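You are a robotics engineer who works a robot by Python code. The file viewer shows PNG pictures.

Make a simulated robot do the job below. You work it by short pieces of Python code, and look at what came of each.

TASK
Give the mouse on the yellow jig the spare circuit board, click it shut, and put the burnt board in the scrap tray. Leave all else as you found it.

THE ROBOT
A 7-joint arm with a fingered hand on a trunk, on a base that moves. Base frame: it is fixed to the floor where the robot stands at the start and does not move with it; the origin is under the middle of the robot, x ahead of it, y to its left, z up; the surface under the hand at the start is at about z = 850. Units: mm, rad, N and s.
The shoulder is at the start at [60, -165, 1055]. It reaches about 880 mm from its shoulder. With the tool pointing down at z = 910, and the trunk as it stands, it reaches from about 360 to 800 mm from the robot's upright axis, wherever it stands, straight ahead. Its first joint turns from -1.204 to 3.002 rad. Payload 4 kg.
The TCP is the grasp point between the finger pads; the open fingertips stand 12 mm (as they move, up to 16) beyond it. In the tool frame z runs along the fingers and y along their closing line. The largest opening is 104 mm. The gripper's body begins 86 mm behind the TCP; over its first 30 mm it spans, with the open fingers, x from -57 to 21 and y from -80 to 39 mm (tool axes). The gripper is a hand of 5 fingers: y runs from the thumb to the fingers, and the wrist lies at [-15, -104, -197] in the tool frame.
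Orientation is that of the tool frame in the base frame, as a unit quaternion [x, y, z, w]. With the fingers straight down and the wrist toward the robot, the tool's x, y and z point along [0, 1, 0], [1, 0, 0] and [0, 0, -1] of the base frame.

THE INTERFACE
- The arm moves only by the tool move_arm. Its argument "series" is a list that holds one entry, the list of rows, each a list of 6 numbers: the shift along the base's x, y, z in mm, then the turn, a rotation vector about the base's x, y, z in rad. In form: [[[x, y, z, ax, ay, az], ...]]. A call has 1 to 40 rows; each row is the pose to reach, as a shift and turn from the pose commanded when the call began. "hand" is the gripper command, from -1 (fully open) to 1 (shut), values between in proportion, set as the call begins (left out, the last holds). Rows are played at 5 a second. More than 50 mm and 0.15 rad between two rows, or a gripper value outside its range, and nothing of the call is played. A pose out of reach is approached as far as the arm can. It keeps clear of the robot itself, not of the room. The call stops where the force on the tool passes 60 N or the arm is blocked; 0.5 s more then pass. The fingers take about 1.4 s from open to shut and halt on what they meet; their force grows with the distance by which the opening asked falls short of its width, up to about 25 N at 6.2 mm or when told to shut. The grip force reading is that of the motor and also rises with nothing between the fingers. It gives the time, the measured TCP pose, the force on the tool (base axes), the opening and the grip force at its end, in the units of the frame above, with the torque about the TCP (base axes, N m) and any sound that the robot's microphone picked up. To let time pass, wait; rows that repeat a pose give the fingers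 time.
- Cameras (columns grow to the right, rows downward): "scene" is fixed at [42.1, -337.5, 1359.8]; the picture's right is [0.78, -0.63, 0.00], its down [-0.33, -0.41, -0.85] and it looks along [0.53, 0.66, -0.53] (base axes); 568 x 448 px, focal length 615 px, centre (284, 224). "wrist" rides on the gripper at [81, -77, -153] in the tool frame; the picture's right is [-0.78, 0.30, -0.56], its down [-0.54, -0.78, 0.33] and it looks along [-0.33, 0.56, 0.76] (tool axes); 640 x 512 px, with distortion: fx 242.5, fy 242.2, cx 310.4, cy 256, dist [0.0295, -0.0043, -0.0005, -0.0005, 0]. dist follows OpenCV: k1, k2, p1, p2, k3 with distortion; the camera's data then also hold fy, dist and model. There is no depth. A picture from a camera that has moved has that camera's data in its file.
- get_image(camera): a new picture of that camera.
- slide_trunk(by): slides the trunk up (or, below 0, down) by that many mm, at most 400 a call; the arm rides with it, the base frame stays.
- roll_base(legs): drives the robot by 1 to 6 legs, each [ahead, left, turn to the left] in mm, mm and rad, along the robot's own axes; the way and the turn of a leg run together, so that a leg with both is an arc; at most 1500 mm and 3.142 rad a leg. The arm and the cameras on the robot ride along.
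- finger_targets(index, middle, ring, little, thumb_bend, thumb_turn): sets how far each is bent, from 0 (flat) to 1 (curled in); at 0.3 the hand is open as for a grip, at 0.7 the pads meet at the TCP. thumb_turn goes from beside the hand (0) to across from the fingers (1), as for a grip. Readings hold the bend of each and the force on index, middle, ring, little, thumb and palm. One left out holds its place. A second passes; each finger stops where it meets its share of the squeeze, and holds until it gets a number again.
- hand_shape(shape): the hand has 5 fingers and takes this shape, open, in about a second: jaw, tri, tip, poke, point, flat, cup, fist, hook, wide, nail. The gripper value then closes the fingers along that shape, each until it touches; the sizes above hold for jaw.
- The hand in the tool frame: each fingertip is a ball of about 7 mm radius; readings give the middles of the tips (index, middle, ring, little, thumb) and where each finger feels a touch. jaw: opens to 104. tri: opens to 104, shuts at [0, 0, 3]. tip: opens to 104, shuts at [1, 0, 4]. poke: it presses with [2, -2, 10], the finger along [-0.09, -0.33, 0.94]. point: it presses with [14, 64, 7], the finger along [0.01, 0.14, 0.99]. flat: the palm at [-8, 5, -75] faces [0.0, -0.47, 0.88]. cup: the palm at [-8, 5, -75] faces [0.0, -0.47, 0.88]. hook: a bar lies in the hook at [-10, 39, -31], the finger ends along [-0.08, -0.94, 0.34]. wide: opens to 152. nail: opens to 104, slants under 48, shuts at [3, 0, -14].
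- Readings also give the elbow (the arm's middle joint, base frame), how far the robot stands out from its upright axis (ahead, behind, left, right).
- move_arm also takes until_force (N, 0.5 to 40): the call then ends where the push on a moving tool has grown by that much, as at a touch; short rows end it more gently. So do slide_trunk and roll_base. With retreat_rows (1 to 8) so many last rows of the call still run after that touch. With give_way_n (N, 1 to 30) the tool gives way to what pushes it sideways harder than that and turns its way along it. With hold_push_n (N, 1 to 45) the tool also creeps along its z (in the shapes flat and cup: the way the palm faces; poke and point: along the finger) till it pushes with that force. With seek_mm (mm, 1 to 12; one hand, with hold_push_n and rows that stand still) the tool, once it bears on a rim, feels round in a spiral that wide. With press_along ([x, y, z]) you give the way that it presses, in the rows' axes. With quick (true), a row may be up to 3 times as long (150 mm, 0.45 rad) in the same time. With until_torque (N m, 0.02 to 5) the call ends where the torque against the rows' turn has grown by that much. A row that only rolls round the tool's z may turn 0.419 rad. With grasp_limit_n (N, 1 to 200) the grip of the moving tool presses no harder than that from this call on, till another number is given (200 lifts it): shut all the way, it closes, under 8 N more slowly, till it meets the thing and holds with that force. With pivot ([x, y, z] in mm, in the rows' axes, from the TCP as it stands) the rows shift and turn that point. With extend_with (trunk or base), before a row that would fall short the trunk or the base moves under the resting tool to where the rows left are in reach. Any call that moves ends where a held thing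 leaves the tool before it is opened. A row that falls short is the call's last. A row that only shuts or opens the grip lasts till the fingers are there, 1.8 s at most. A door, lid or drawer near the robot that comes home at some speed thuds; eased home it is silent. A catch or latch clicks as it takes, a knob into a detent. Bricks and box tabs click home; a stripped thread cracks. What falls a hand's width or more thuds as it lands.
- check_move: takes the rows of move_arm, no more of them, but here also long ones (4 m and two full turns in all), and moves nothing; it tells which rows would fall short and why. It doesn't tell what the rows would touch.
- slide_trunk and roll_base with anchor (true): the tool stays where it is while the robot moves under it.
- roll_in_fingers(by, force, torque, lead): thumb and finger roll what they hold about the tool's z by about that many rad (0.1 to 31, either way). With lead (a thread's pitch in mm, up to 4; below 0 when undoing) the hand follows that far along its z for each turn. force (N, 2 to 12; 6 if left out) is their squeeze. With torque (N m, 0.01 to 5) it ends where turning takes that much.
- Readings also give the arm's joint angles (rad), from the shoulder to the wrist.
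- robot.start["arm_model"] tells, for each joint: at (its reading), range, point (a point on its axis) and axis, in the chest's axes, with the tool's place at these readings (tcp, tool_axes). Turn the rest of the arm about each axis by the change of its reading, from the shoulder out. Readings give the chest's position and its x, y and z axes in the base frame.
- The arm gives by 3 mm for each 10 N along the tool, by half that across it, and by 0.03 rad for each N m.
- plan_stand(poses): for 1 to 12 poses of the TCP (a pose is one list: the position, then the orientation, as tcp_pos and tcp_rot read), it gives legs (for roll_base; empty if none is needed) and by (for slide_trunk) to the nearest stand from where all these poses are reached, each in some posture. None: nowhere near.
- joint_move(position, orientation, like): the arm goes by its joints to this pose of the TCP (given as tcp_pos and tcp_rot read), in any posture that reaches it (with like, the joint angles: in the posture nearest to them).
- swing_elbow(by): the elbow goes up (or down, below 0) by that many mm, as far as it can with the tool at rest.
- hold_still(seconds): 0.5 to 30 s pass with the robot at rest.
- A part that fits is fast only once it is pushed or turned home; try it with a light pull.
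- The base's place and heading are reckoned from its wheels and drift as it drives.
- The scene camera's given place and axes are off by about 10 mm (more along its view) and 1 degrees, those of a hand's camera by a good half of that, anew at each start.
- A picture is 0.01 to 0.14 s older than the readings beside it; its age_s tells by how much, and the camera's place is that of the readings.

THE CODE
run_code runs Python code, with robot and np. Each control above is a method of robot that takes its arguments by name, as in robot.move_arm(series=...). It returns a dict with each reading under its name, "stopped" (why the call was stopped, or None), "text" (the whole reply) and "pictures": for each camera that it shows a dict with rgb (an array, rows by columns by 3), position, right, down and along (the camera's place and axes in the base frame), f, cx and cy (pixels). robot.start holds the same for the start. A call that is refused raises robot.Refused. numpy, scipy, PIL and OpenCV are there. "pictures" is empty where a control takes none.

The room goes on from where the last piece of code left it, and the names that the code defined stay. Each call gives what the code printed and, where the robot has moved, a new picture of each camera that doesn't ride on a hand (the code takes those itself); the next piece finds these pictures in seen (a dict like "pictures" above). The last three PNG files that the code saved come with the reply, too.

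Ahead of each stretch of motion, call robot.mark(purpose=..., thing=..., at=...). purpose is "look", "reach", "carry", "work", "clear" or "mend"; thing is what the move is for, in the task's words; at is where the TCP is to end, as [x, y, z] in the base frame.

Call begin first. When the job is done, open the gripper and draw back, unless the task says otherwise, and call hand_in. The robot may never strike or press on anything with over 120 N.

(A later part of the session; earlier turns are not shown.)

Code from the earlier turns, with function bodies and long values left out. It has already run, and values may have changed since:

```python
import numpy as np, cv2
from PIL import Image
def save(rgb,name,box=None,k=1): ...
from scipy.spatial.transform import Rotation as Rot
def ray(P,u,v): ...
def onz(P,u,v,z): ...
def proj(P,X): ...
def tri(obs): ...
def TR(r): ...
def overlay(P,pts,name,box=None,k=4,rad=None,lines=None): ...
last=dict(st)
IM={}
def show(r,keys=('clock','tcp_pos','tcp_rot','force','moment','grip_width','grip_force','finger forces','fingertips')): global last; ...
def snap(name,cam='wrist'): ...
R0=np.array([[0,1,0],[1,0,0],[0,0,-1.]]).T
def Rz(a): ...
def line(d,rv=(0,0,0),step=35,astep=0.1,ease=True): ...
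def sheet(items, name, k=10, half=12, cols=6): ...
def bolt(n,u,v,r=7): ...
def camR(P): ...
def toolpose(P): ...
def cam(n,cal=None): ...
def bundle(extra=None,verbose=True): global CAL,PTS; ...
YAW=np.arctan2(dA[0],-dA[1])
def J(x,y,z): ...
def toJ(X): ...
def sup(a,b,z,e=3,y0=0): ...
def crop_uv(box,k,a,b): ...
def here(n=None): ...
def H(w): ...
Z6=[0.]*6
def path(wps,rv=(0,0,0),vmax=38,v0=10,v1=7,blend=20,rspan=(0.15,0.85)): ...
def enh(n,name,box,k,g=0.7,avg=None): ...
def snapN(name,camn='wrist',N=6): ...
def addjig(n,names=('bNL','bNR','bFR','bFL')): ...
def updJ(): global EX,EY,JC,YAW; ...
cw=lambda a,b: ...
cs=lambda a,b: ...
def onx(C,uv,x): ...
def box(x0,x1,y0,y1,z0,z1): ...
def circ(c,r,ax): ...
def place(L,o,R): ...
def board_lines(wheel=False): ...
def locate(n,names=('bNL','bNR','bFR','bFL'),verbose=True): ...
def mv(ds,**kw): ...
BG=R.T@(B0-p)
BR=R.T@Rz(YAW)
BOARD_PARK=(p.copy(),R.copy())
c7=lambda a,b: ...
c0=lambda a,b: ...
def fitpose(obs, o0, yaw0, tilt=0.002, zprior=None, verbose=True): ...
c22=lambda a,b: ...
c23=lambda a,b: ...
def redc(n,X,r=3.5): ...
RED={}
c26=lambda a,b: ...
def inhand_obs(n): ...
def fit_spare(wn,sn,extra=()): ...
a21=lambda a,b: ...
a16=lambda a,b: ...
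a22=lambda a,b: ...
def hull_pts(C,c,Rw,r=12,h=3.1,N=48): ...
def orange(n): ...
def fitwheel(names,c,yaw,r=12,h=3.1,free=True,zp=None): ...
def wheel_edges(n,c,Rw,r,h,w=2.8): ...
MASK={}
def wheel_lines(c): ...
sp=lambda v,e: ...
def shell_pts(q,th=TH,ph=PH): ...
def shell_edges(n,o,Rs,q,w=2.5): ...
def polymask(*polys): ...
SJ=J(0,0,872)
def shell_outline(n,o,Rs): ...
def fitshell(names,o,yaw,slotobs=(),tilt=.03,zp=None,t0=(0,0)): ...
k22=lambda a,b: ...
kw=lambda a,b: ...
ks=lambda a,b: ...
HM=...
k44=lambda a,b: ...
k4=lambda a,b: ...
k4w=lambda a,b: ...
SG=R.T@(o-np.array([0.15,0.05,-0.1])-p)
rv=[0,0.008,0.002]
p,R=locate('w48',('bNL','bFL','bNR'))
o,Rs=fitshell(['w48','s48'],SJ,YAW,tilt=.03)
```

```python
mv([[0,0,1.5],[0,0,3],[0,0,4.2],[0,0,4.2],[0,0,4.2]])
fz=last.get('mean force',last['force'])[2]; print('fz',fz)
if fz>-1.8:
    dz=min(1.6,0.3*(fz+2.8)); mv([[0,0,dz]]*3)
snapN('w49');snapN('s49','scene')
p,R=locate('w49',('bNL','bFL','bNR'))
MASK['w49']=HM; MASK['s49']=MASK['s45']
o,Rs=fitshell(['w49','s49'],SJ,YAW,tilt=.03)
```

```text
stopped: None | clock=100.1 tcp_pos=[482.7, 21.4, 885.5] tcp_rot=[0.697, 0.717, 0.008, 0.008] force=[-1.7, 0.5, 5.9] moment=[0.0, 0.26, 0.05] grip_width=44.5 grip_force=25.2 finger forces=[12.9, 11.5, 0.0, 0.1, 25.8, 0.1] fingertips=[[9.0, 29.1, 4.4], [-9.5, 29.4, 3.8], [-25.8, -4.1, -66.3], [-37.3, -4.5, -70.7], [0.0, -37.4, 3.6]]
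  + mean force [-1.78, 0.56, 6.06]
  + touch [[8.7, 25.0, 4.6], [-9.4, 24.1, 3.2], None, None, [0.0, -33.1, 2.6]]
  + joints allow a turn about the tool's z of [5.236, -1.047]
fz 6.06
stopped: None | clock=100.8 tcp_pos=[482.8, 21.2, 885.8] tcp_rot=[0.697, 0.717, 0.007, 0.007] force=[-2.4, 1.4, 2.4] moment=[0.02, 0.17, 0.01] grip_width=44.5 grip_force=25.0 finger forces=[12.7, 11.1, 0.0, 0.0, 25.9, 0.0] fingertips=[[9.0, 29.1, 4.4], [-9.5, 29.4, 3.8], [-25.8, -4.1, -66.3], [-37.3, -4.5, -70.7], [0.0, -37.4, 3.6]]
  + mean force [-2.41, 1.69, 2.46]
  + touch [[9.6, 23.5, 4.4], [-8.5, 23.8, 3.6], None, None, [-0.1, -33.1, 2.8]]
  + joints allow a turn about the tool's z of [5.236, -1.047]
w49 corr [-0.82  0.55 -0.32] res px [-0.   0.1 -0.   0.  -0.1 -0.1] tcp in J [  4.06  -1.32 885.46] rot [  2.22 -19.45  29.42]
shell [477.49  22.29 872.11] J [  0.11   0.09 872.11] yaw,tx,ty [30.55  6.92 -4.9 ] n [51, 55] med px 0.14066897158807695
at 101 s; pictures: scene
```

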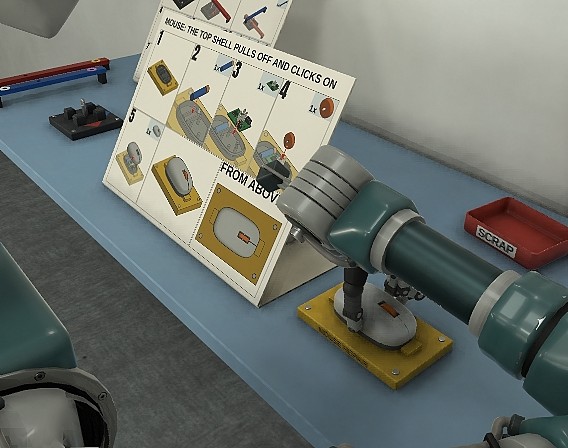

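```python
mv([[-0.3,0.1,1.3],[-0.5,0.2,2.5],[-0.5,0.2,2.5],[-0.5,0.2,2.5]])
snapN('w50');snapN('s50','scene')
p,R=locate('w50',('bNL','bFL','bNR'))
MASK['w50']=HM; MASK['s50']=MASK['s45']
o,Rs=fitshell(['w50','s50'],SJ,YAW,tilt=.03)
# parked burnt board
BPo=BOARD_PARK[0]+BOARD_PARK[1]@BG; print(BPo)
overlay(cam('s22'),None,'a.png',(508,290,568,340),16,lines=place(board_lines(),BPo,Rz(YAW)))
```

```text
stopped: None | clock=101.7 tcp_pos=[482.2, 21.8, 887.1] tcp_rot=[0.697, 0.717, 0.007, 0.007] force=[-0.7, 1.7, -4.1] moment=[0.02, 0.19, 0.01] grip_width=44.4 grip_force=24.4 finger forces=[12.9, 10.9, 0.1, 0.0, 24.8, 0.0] fingertips=[[9.0, 29.1, 4.4], [-9.5, 29.4, 3.8], [-25.8, -4.1, -66.3], [-37.3, -4.5, -70.7], [0.0, -37.4, 3.6]]
  + mean force [-1.17, 1.69, -3.01]
  + touch [[8.5, 25.0, 4.4], [-8.8, 24.1, 4.8], None, None, [0.2, -33.3, 2.3]]
  + joints allow a turn about the tool's z of [5.236, -1.047]
w50 corr [-0.7   0.28 -0.7 ] res px [ 0.  -0.  -0.1  0.1 -0.1 -0. ] tcp in J [  3.77  -1.35 885.94] rot [  1.28 -19.93  28.11]
shell [477.44  22.3  872.08] J [  0.06   0.09 872.08] yaw,tx,ty [30.24  4.91 -4.52] n [52, 54] med px 0.13463275067018568
[664.75 -90.22 851.39]
at 102 s; pictures: scene, a.png
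```

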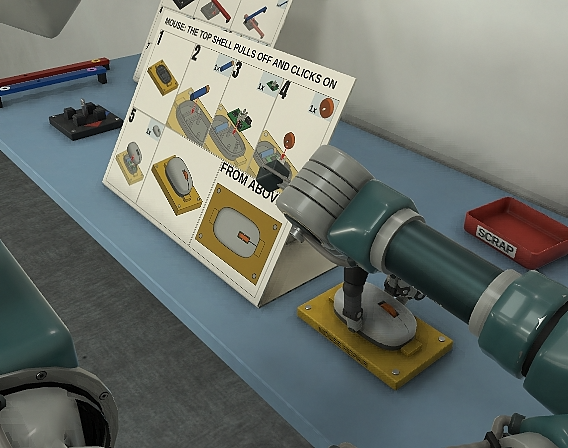

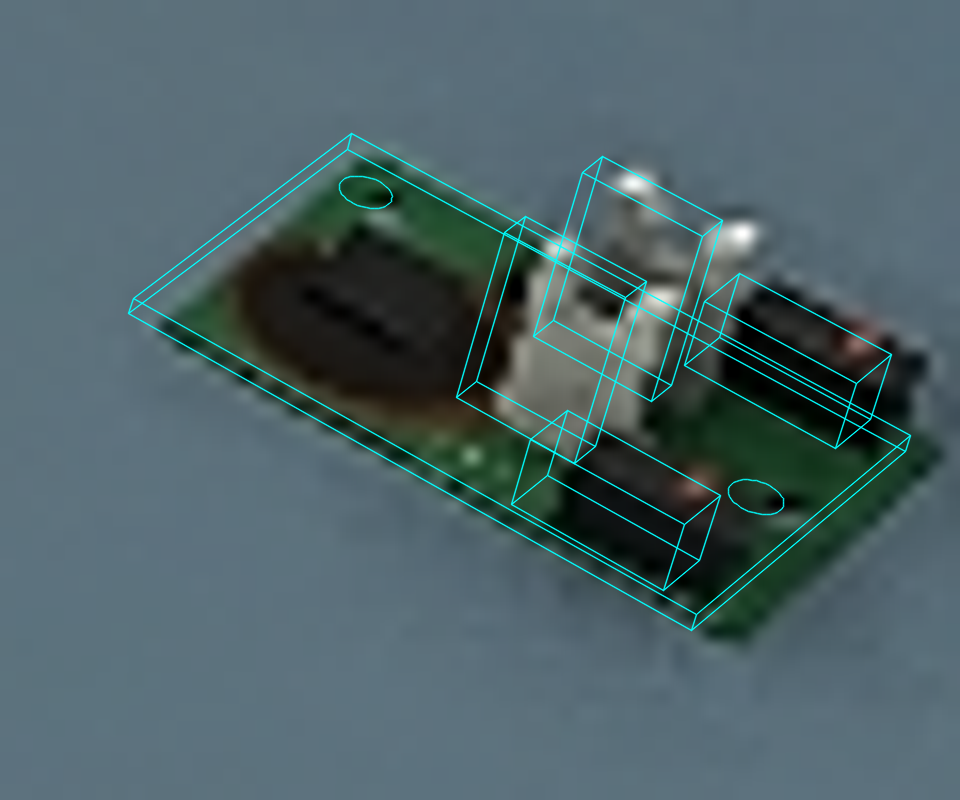

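```python
robot.mark(purpose="clear",thing="the mouse's top shell",at=(p+[0,0,45]).tolist())
mv([[0,0,-1.2],[0,0,-1.2]],hand=H(82))
kb=lambda a,b:crop_uv((508,290),16,a,b)
bo,bR=fitpose([('s22',(-15.8,27.7,-.8),kb(155,328)),('s22',(15.8,27.7,0),kb(380,152)),('s22',(-15.8,-20,-.8),kb(738,638)),('s22',(15.8,-20,-.8),kb(945,455)),('s22',RED['N'],kb(696,482)),('s22',RED['F'],kb(858,340))],BPo,YAW,zprior=(851.2,.4))
byaw=np.arctan2(bR[1,0],bR[0,0])
tgt=bo+[0,0,48]
robot.mark(purpose="reach",thing="the burnt board",at=(bo+[0,0,15]).tolist())
d=tgt-p-[0,0,-0.5]; rv=Rot.from_matrix(Rz(byaw)@R0@R.T).as_rotvec()
show(robot.move_arm(series=[path([[0,0,48],[d[0]*.75,d[1]*.75,42],d],rv=rv,blend=22,vmax=36)]))
show(robot.hand_shape(shape='tip'))
snapN('w51');snapN('s51','scene')
p,R=here(); print(p)
overlay(cam('w51'),None,'a.png',(235,260,335,350),11,lines=place(board_lines(),bo,bR))
overlay(cam('s51'),None,'b.png',(315,265,440,365),9)
```

```text
stopped: None | clock=102.6 tcp_pos=[481.8, 20.3, 884.8] tcp_rot=[0.698, 0.716, 0.011, 0.009] force=[0.4, 0.4, 0.3] moment=[0.01, -0.04, 0.01] grip_width=58.2 grip_force=0.2 finger forces=[0.1, 0.0, 0.0, 0.0, 0.1, 0.1] fingertips=[[8.9, 33.1, 3.4], [-7.8, 32.3, 3.8], [-25.5, -3.7, -65.0], [-37.3, -4.5, -70.7], [-0.4, -42.1, 3.3]]
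  + joints allow a turn about the tool's z of [5.236, -1.047]
pose [665.41 -92.82 851.21] yaw,tx,ty mrad [42.05 -0.27  0.02] sd [0.62 0.3  0.4 ] [10.55  2.01  1.99] res [ 0.6 -0.1 -0.2 -0.2 -0.1 -0.  -0.2 -0.   0.   0.3  0.1  0.1]
stopped: None | clock=105.1 tcp_pos=[667.2, -92.3, 898.7] tcp_rot=[0.689, 0.724, 0.001, 0.003] force=[0.6, 0.2, -0.6] moment=[0.0, 0.0, 0.0] grip_width=84.4 grip_force=0.1 finger forces=[0.1, 0.1, 0.1, 0.1, 0.1, 0.0] fingertips=[[8.1, 47.5, 5.1], [-7.6, 48.5, 3.9], [-24.9, -7.1, -55.6], [-35.8, -7.5, -61.5], [0.1, -49.1, 2.8]]
  + joints allow a turn about the tool's z of [1.92, -0.524]
stopped: None | clock=106.0 tcp_pos=[666.9, -92.0, 899.0] tcp_rot=[0.69, 0.723, 0.002, 0.002] force=[0.0, 0.9, 0.0] moment=[0.0, 0.02, 0.03] grip_width=98.9 grip_force=0.1 finger forces=[0.0, 0.0, 0.0, 0.1, 0.0, 0.0] fingertips=[[0.6, 59.1, 1.9], [-9.3, -4.2, -43.5], [-24.9, -7.1, -55.6], [-35.8, -7.5, -61.5], [0.3, -58.8, 2.2]]
[666.75 -91.6  899.01]
at 106 s; pictures: scene, a.png, b.png
```

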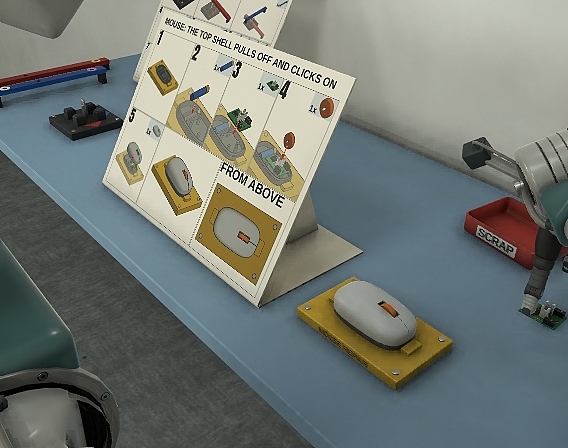

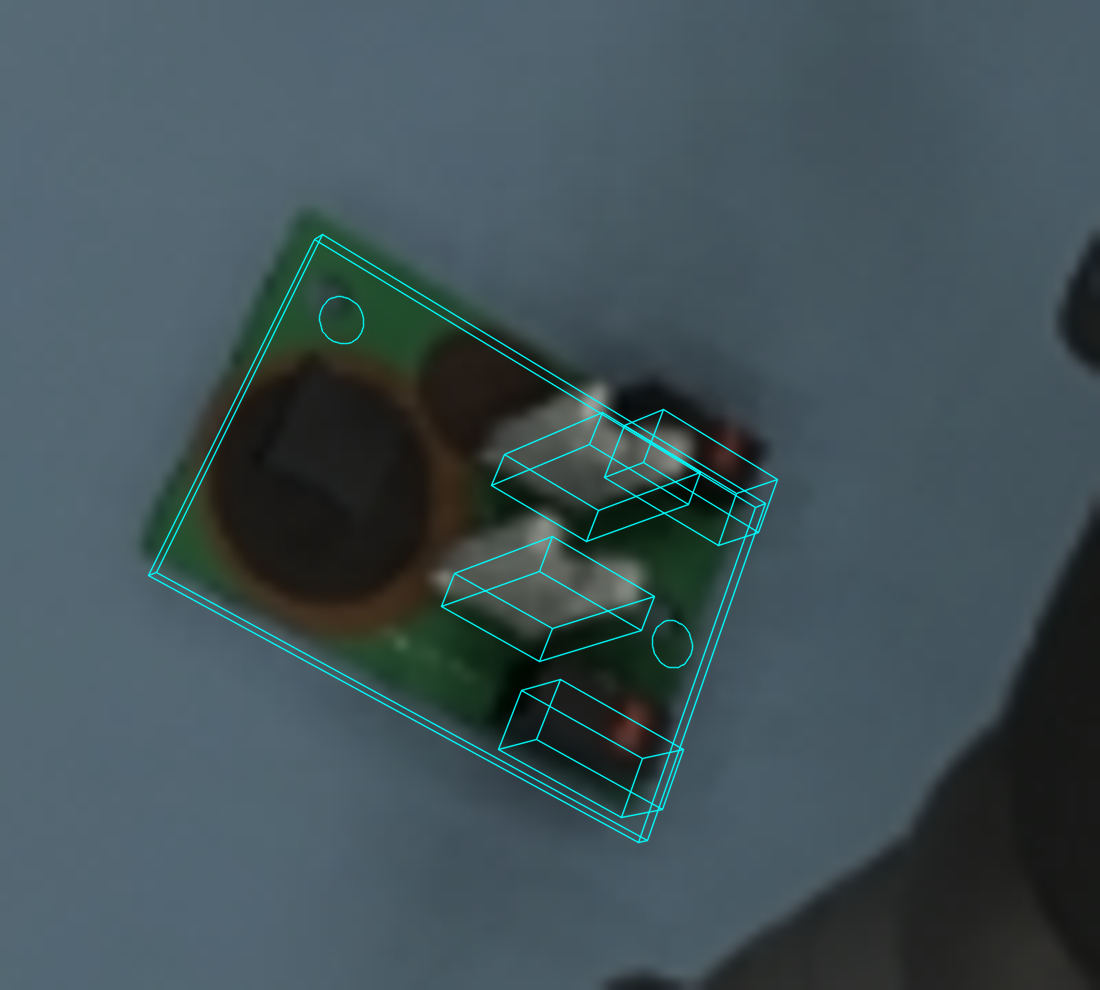

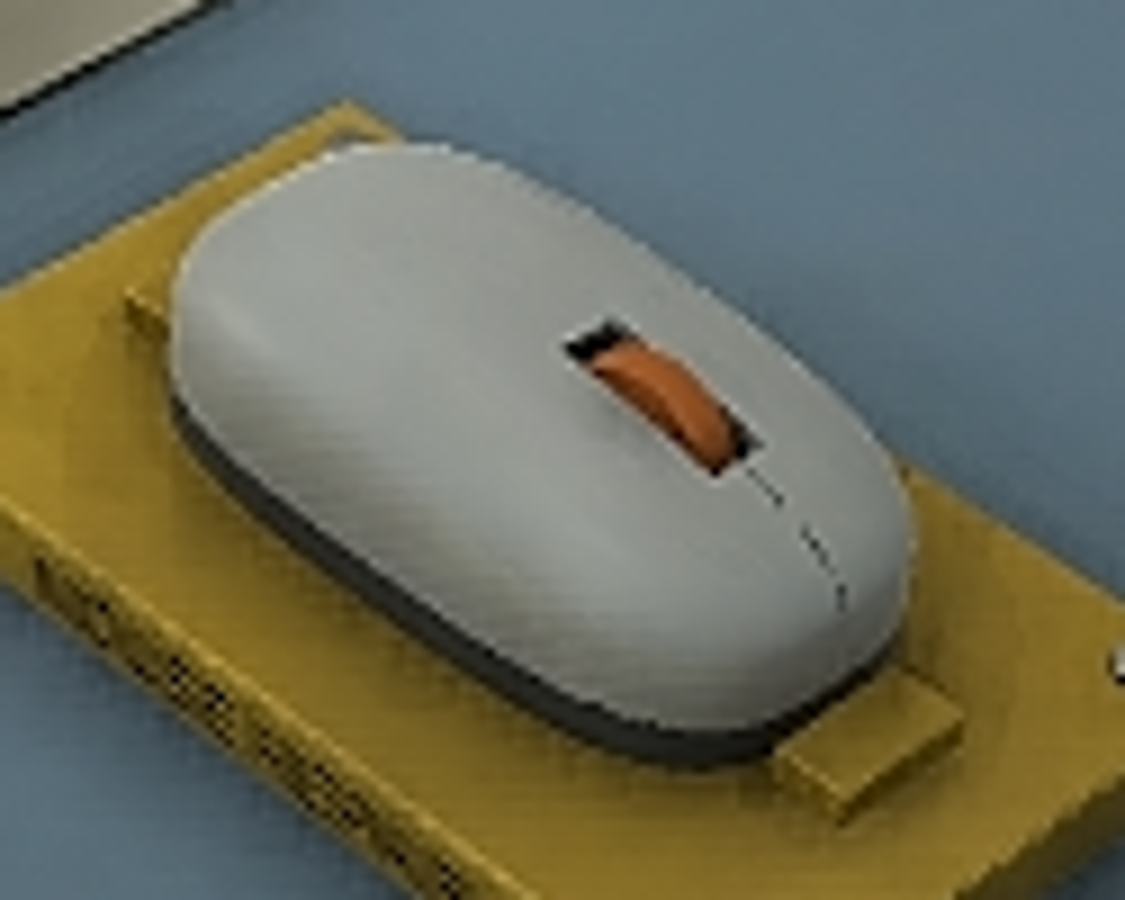

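```python
k5=lambda a,b:crop_uv((235,260),11,a,b)
bo,bR=fitpose([('w51',(-15.8,27.7,-.8),k5(138,550)),('w51',(15.8,27.7,-.5),k5(306,205)),('w51',(10,23,-.5),k5(329,295)),('w51',RED['N'],k5(633,726)),('w51',RED['F'],k5(728,450)),('w51',(-7.1,5,0),k5(430,578)),('w51',(-4.1,5,16.5),k5(548,512))],bo,byaw,zprior=(851.2,.4))
# tray rim corners
for a,b in zip([(305,95),(462,62),(658,280),(578,370)],[(583,228),(647,178),(773,325),(738,393)]):
    print(tri([(cam('w21'),a[0]/2,a[1]/2),(cam('w14'),b[0]/2,b[1]/2)]))
d=bo+[0.2,0,16.5]-p
show(robot.move_arm(series=[[list(map(float,np.r_[d*[min(1,2*s),min(1,2*s),s],0,0,0])) for s in (.08,.2,.36,.55,.75,.92,1)]],hand=H(42)))
snapN('w52')
p,R=here(); print(p)
T=last['fingertips']@R.T+p; print(T[[0,4]]-bo)
overlay(cam('w52'),T[[0,4]],'a.png',(250,250,360,360),10,7,lines=place(board_lines(),bo,bR))
```

```text
pose [666.9  -91.01 851.35] yaw,tx,ty mrad [51.28  0.15 -0.14] sd [0.26 0.23 0.43] [7.75 2.   2.  ] res [ 0.4 -0.1  0.2  0.5 -0.1  0.1 -0.1  0.  -0.2 -0.1  0.2  0.1 -0.5 -0.4]
(array([753.47,  94.89, 877.02]), [1.3, 1.3])
(array([842.56,  83.51, 877.9 ]), [0.4, 0.4])
(array([827.79, -42.01, 877.52]), [0.2, 0.2])
(array([738.1 , -29.91, 875.85]), [0.6, 0.6])
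stopped: None | clock=107.9 tcp_pos=[665.8, -92.3, 868.1] tcp_rot=[0.69, 0.723, 0.002, 0.002] force=[-0.3, -0.4, 0.0] moment=[-0.02, -0.03, 0.05] grip_width=40.7 grip_force=0.1 finger forces=[0.1, 0.0, 0.0, 0.0, 0.0, 0.1] fingertips=[[0.8, 28.5, 4.1], [-7.8, -3.2, -46.6], [-24.9, -7.1, -55.6], [-36.6, -8.5, -60.5], [-0.1, -29.0, 3.5]]
  + joints allow a turn about the tool's z of [1.92, -0.524]
[665.74 -92.24 868.21]
[[ 27.29   0.88  12.88]
 [-30.11  -2.65  13.24]]
at 108 s; pictures: scene, a.png
```

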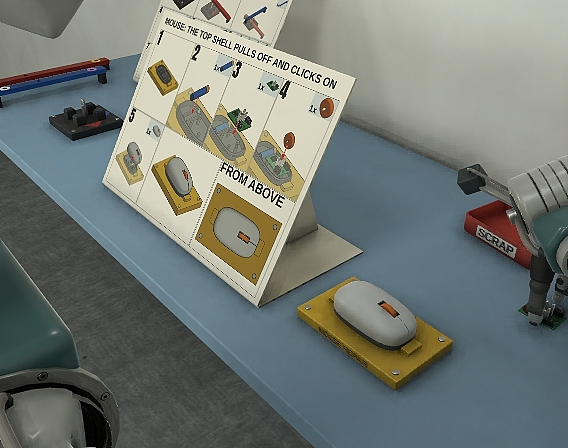

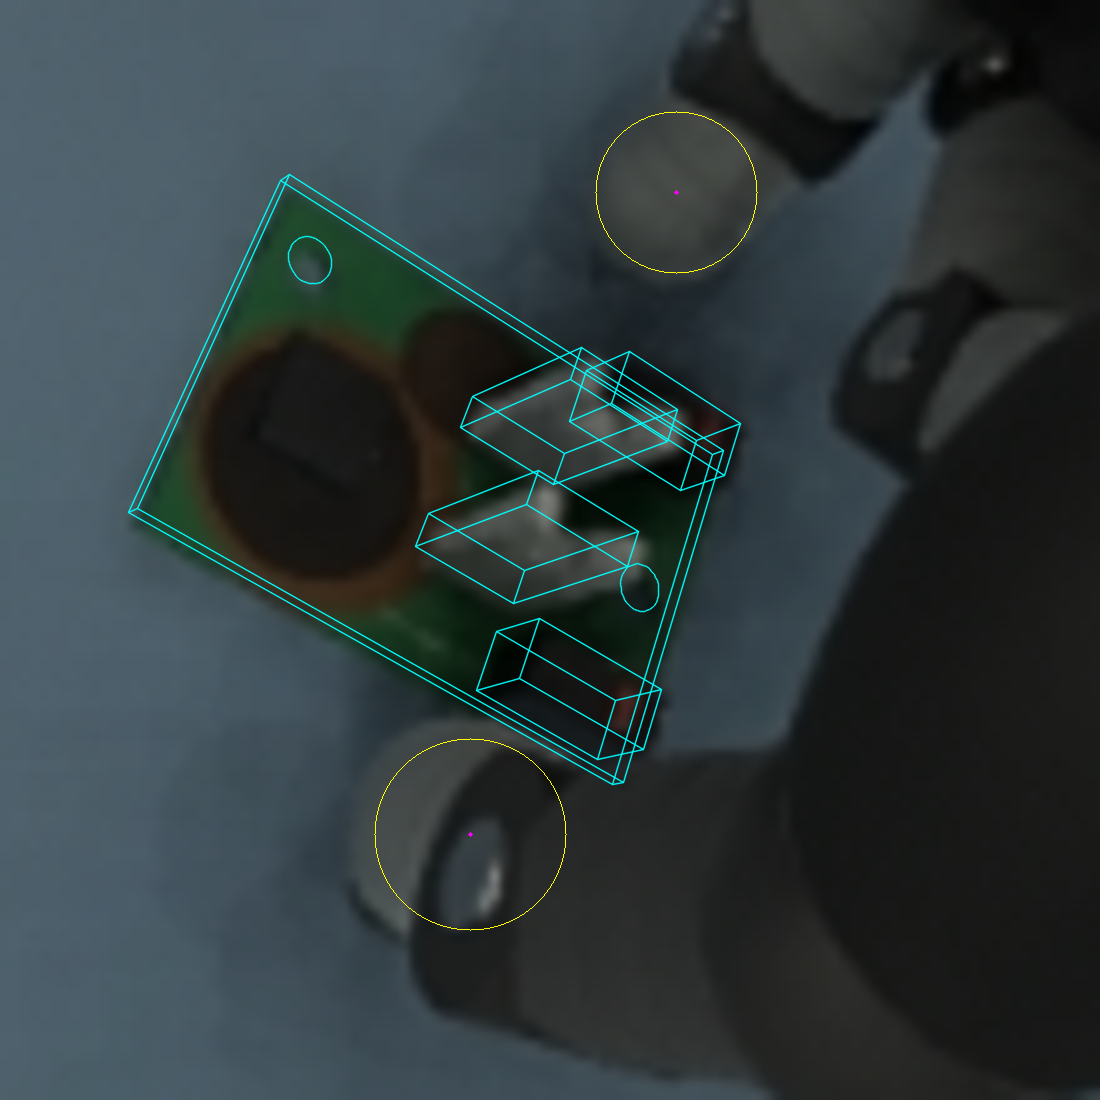

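```python
mv([[0.5,0.3,-1.6]]*5,hand=1,grasp_limit_n=16)
snapN('w53')
p,R=here(); print(p)
TT=np.array([791.,22,873])
print(robot.check_move(series=[[list(map(float,TT+[0,0,35]-p))+[0,0,-0.1],list(map(float,TT-[0,0,6]-p))+[0,0,-0.1]]])['text'])
overlay(cam('w53'),None,'a.png',(250,250,360,360),10,7,lines=place(board_lines(),p+R@BG,R@BR))
```

```text
stopped: None | clock=109.3 tcp_pos=[666.6, -91.4, 866.5] tcp_rot=[0.69, 0.723, 0.002, 0.002] force=[0.0, 0.9, 1.4] moment=[0.0, 0.0, -0.01] grip_width=4.5 grip_force=12.0 finger forces=[2.5, 0.1, 0.0, 0.0, 2.4, 0.0] fingertips=[[-0.3, 12.0, 5.0], [-7.8, -3.2, -46.6], [-24.9, -7.1, -55.6], [-36.6, -8.5, -60.5], [-0.1, -14.1, 4.0]]
  + mean force [-0.02, 0.16, 0.14]
  + touch [[-0.4, 6.7, 4.7], None, None, None, [0.3, -8.1, 3.8]]
  + joints allow a turn about the tool's z of [2.094, -0.524]
[667.09 -92.   866.35]
every row is in reach
fingertips at the last pose, as now bent (base frame): [[802.0, 21.0, 862.0], [786.0, 14.0, 914.0], [781.0, -2.0, 922.0], [780.0, -13.0, 928.0], [776.0, 23.0, 863.0]]
at 109 s; pictures: scene, a.png
```

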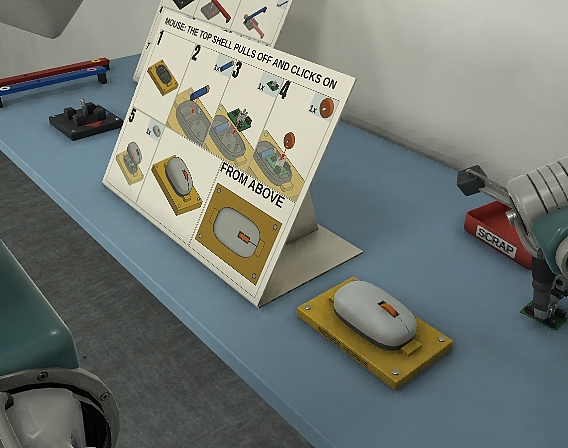

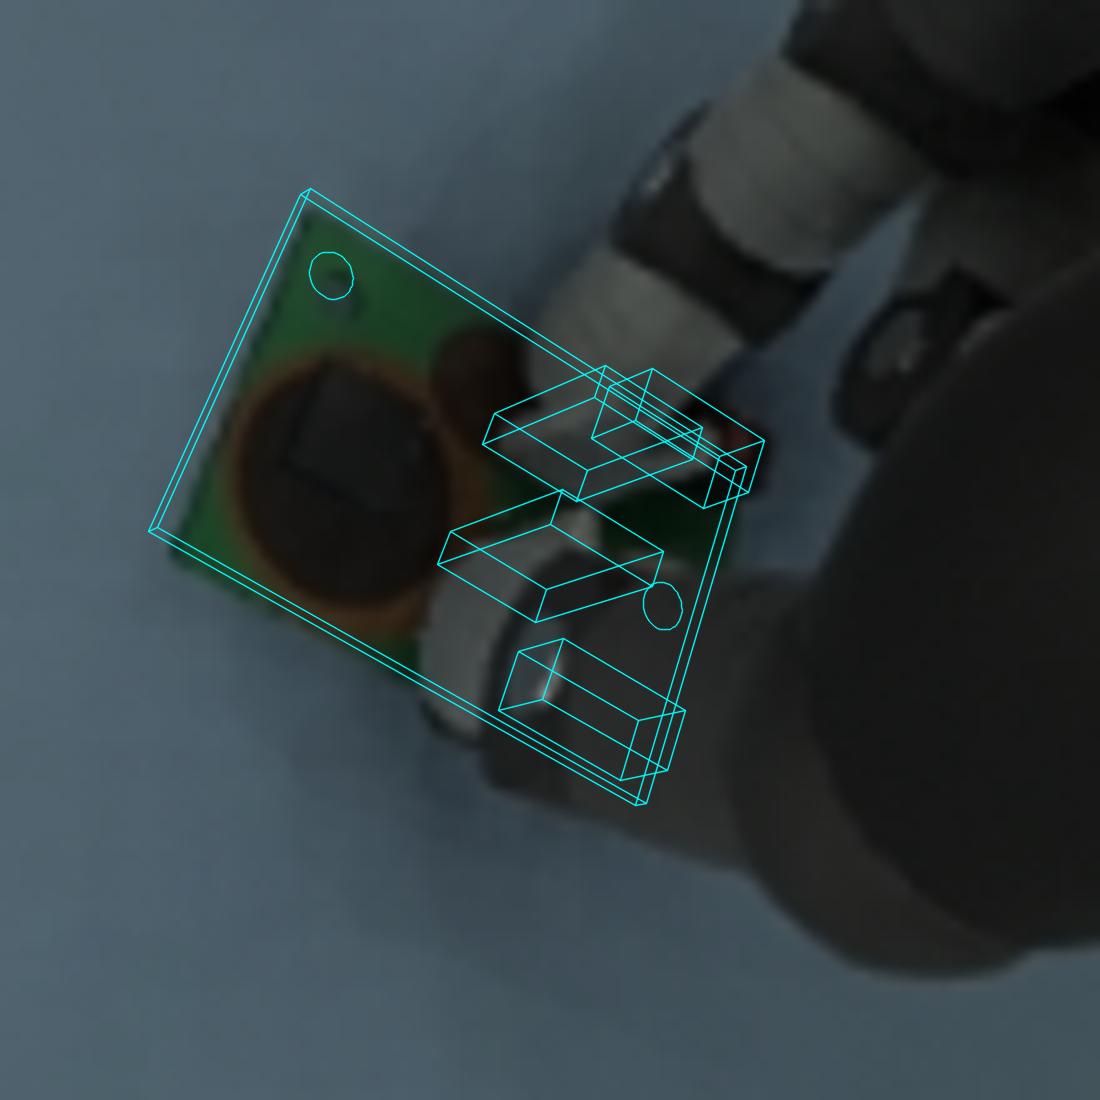

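```python
robot.mark(purpose="carry",thing="the burnt board",at=[792,22,869])
d=np.array([792.,22,880])-p
show(robot.move_arm(series=[path([[0,0,50],[d[0],d[1],50],d],rv=(0,0,-0.12),blend=22,vmax=34,v0=3,v1=5)]))
snapN('w54');snapN('s54','scene')
p,R=here(); print(p)
save(IM['w54']['rgb'],'a.png',(180,160,440,420),4)
save(IM['s54']['rgb'],'b.png',(440,150,568,290),7)
```

```text
stopped: None | clock=112.4 tcp_pos=[792.0, 21.3, 880.4] tcp_rot=[0.732, 0.681, 0.003, 0.002] force=[-0.2, -0.3, -0.2] moment=[0.01, 0.01, -0.03] grip_width=8.7 grip_force=16.0 finger forces=[15.9, 0.0, 0.0, 0.0, 15.8, 0.1] fingertips=[[1.5, 11.3, 4.5], [-7.2, -2.3, -57.8], [-26.2, -4.0, -66.6], [-37.2, -5.8, -69.1], [1.3, -12.3, 2.1]]
  + touch [[0.7, 8.2, 4.0], None, None, None, [1.6, -6.8, 3.4]]
  + joints allow a turn about the tool's z of [0.175, -0.349]
[792.32  21.76 880.54]
at 112 s; pictures: scene, a.png, b.png
```

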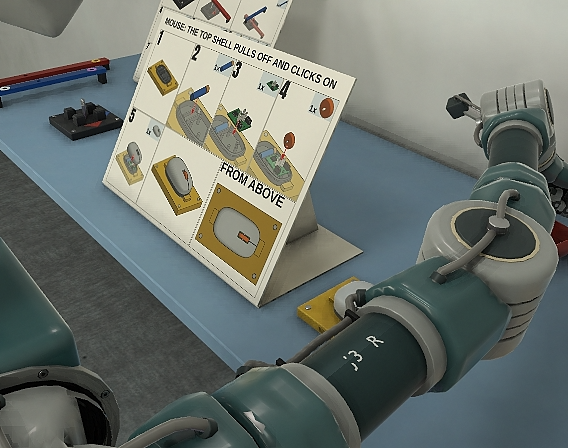

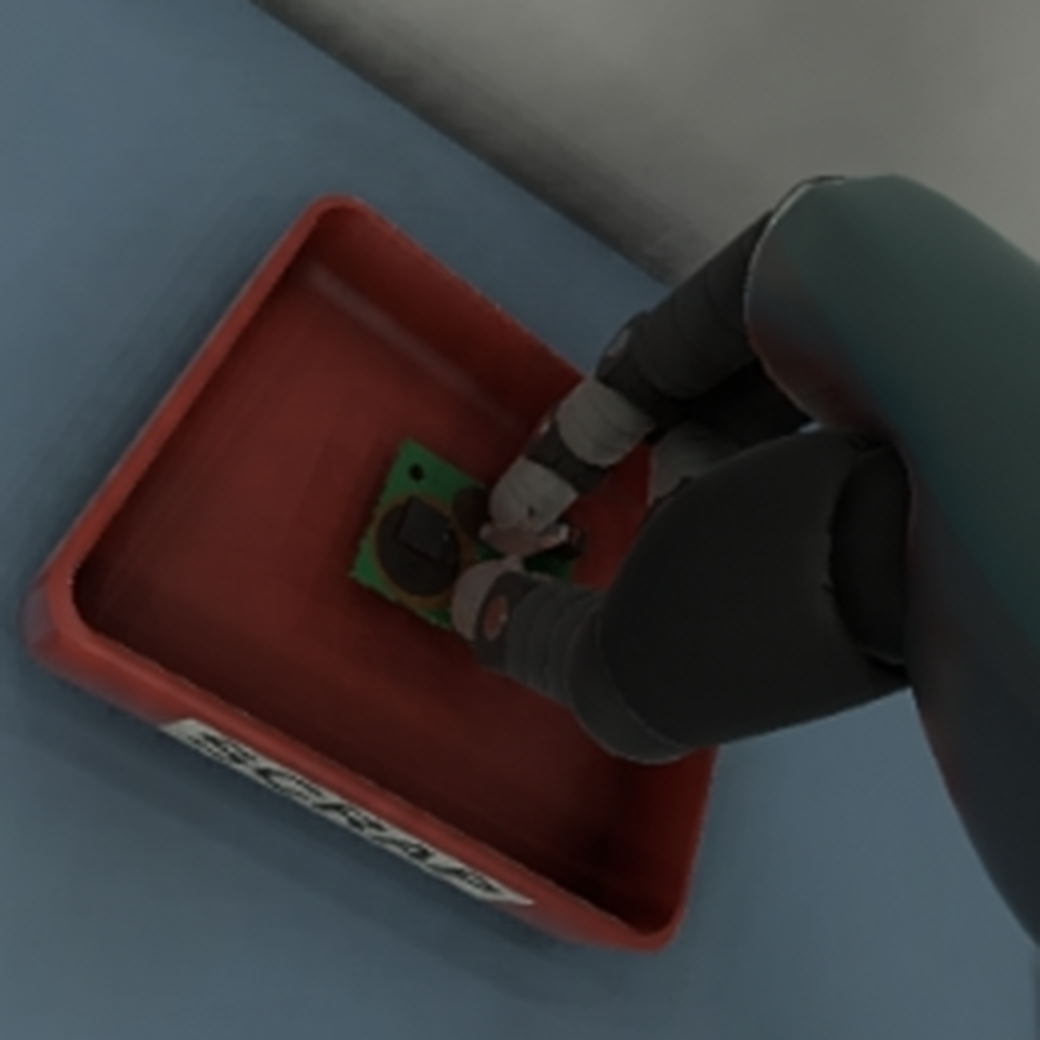

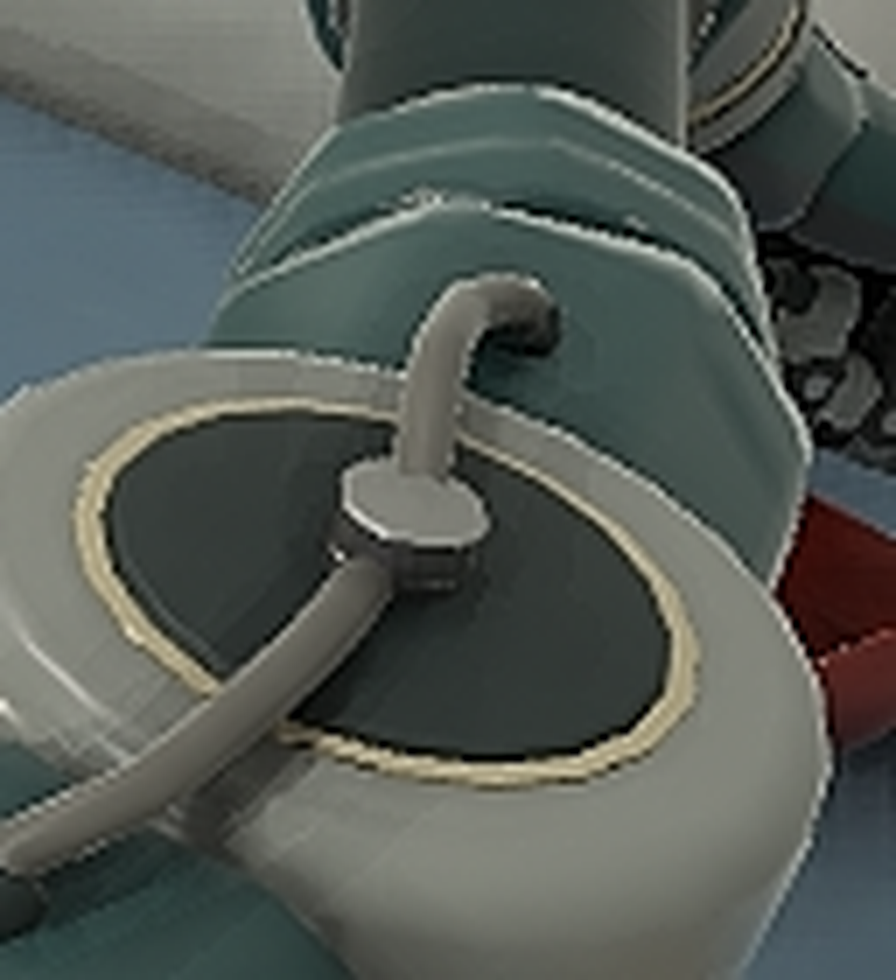

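```python
mv([[0,0,-z] for z in (4,7.5,10,11.5,12.8,14,15)],until_force=2)
p,R=here(); print(p)
snapN('w55'); save(IM['w55']['rgb'],'a.png',(180,160,440,420),4)
```

```text
stopped: stopped in row 7: the force on the tool changed by as much as was asked; the commanded pose now lies on the row's line, as far along as the tool got | clock=114.3 tcp_pos=[791.6, 22.4, 869.1] tcp_rot=[0.732, 0.681, 0.002, 0.001] force=[-0.4, -0.1, 0.9] moment=[-0.01, -0.01, -0.03] grip_width=9.1 grip_force=16.0 finger forces=[16.2, 0.0, 0.0, 0.0, 16.1, 0.1] fingertips=[[1.5, 11.3, 4.5], [-7.2, -2.3, -57.8], [-26.2, -4.0, -66.6], [-37.2, -5.8, -69.1], [2.4, -13.9, 2.8]]
  + touch [[1.1, 6.6, 5.2], None, None, None, [0.8, -8.6, 2.6]]
  + joints allow a turn about the tool's z of [0.175, -0.349]
  + stopped in row 7 the force on the tool changed by as much as was asked; the commanded pose now lies on the row's line, as far along as the tool got
[791.48  22.14 869.01]
at 114 s; pictures: scene, a.png
```

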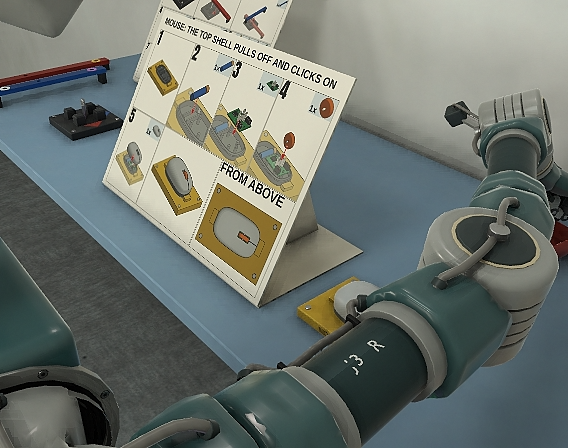

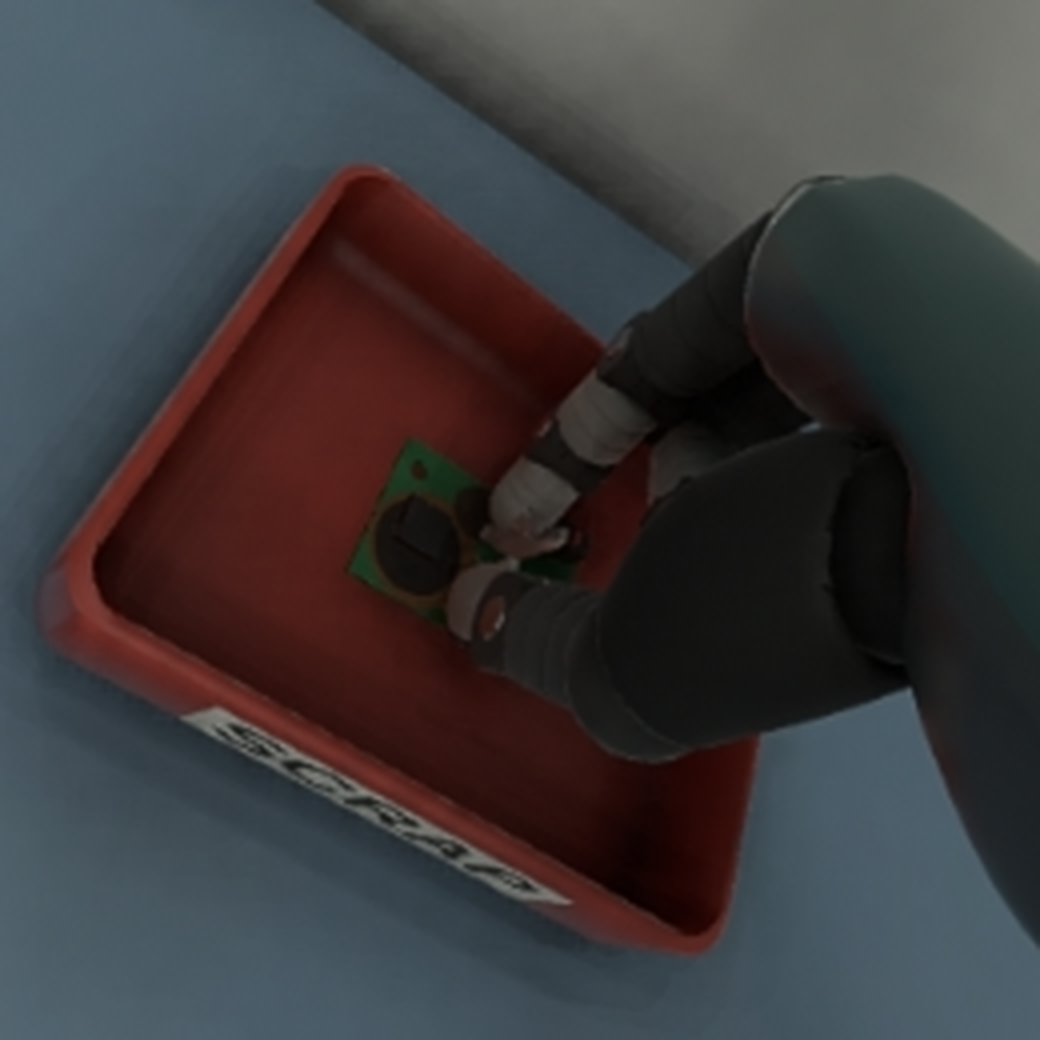

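```python
END=np.array([600.,-120,1010])
robot.mark(purpose="clear",thing="the burnt board",at=END.tolist())
mv([Z6,Z6,[0,0,1],[0,0,6],[0,0,18],[-2,0,34],[-8,-3,50]],hand=H(28))
p,R=here(); print(p)
snapN('w56')
d=END-p
show(robot.move_arm(series=[path([d*[.4,.35,.6],d],rv=(0,0,0.07),blend=50,vmax=38,v0=14)],hand=-1))
snapN('w57');snapN('s57','scene')
save(IM['w57']['rgb'],'a.png',None,2)
save(IM['w56']['rgb'],'b.png',(180,160,440,420),4)
dif=np.abs(IM['s57']['rgb'].astype(int)-IM['s0']['rgb'].astype(int)).max(2)
Image.fromarray(np.hstack([IM['s57']['rgb'],np.repeat(np.clip(dif*4,0,255).astype(np.uint8)[...,None],3,2)])).save('c.png')
```

```text
stopped: None | clock=117.2 tcp_pos=[782.8, 18.3, 918.6] tcp_rot=[0.733, 0.68, 0.003, 0.002] force=[-0.9, 0.2, 0.6] moment=[0.01, -0.01, 0.0] grip_width=27.9 grip_force=0.1 finger forces=[0.0, 0.0, 0.0, 0.0, 0.1, 0.1] fingertips=[[1.2, 21.7, 3.7], [-9.0, -3.9, -47.8], [-24.6, -5.7, -55.0], [-35.6, -8.2, -62.2], [-0.2, -22.0, 3.2]]
  + joints allow a turn about the tool's z of [0.349, -0.349]
[782.7   17.73 918.65]
stopped: None | clock=119.7 tcp_pos=[599.3, -119.5, 1009.9] tcp_rot=[0.71, 0.705, 0.002, 0.002] force=[-0.4, -0.9, 0.1] moment=[0.0, -0.04, 0.03] grip_width=95.7 grip_force=0.0 finger forces=[0.0, 0.0, 0.0, 0.0, 0.0, 0.1] fingertips=[[0.1, 56.2, 2.8], [-9.0, -3.9, -47.8], [-24.6, -5.7, -55.0], [-35.6, -8.2, -62.2], [0.1, -59.9, 0.5]]
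  + joints allow a turn about the tool's z of [2.094, -0.524]
at 121 s; pictures: scene, a.png, b.png, c.png
```

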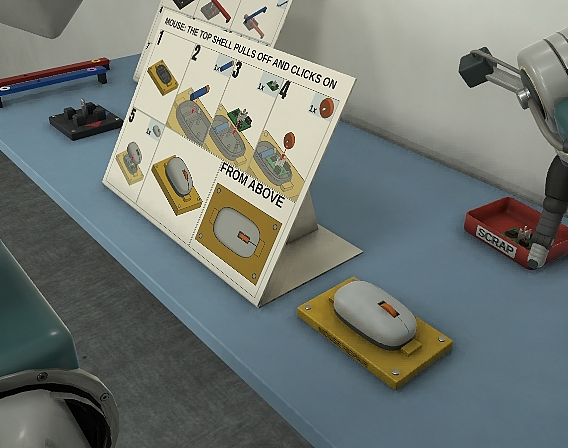

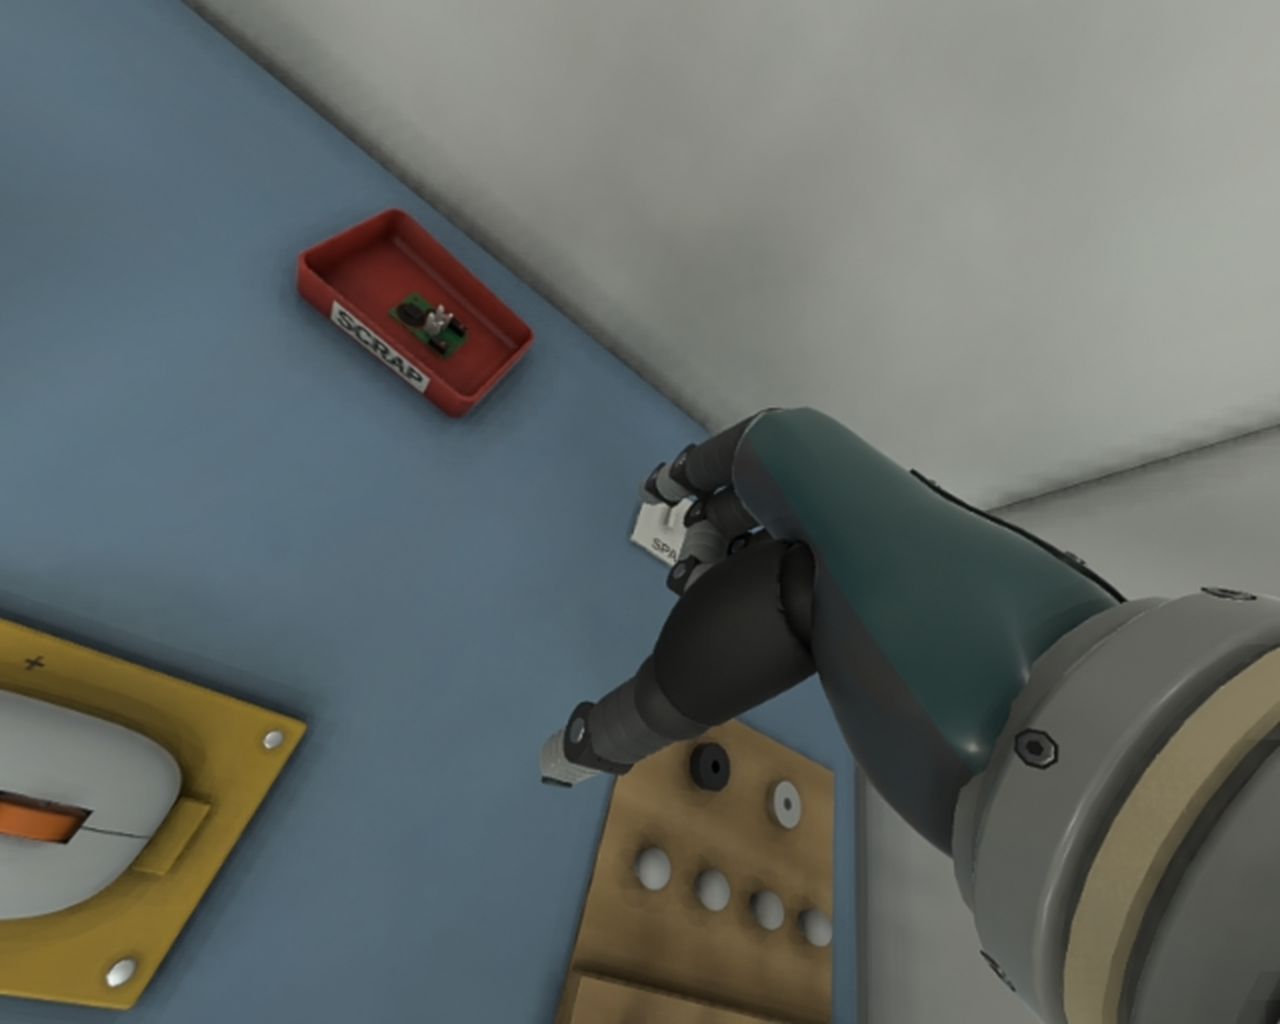

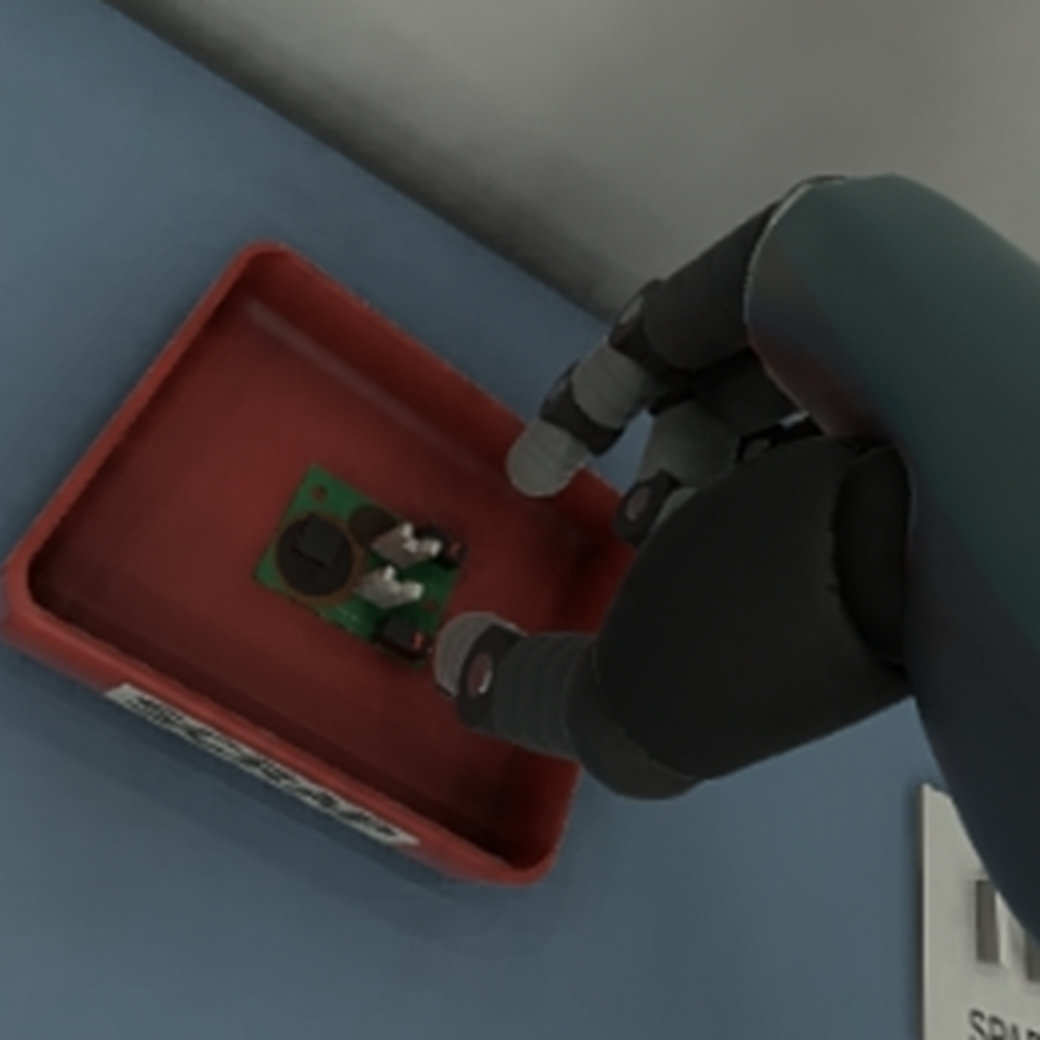

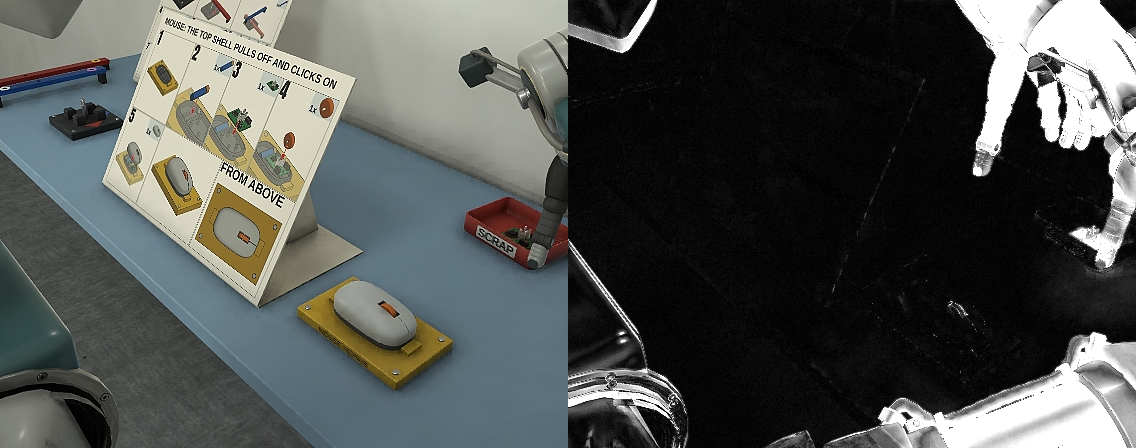

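Request:
hand_in()

```text
Handed in.
```

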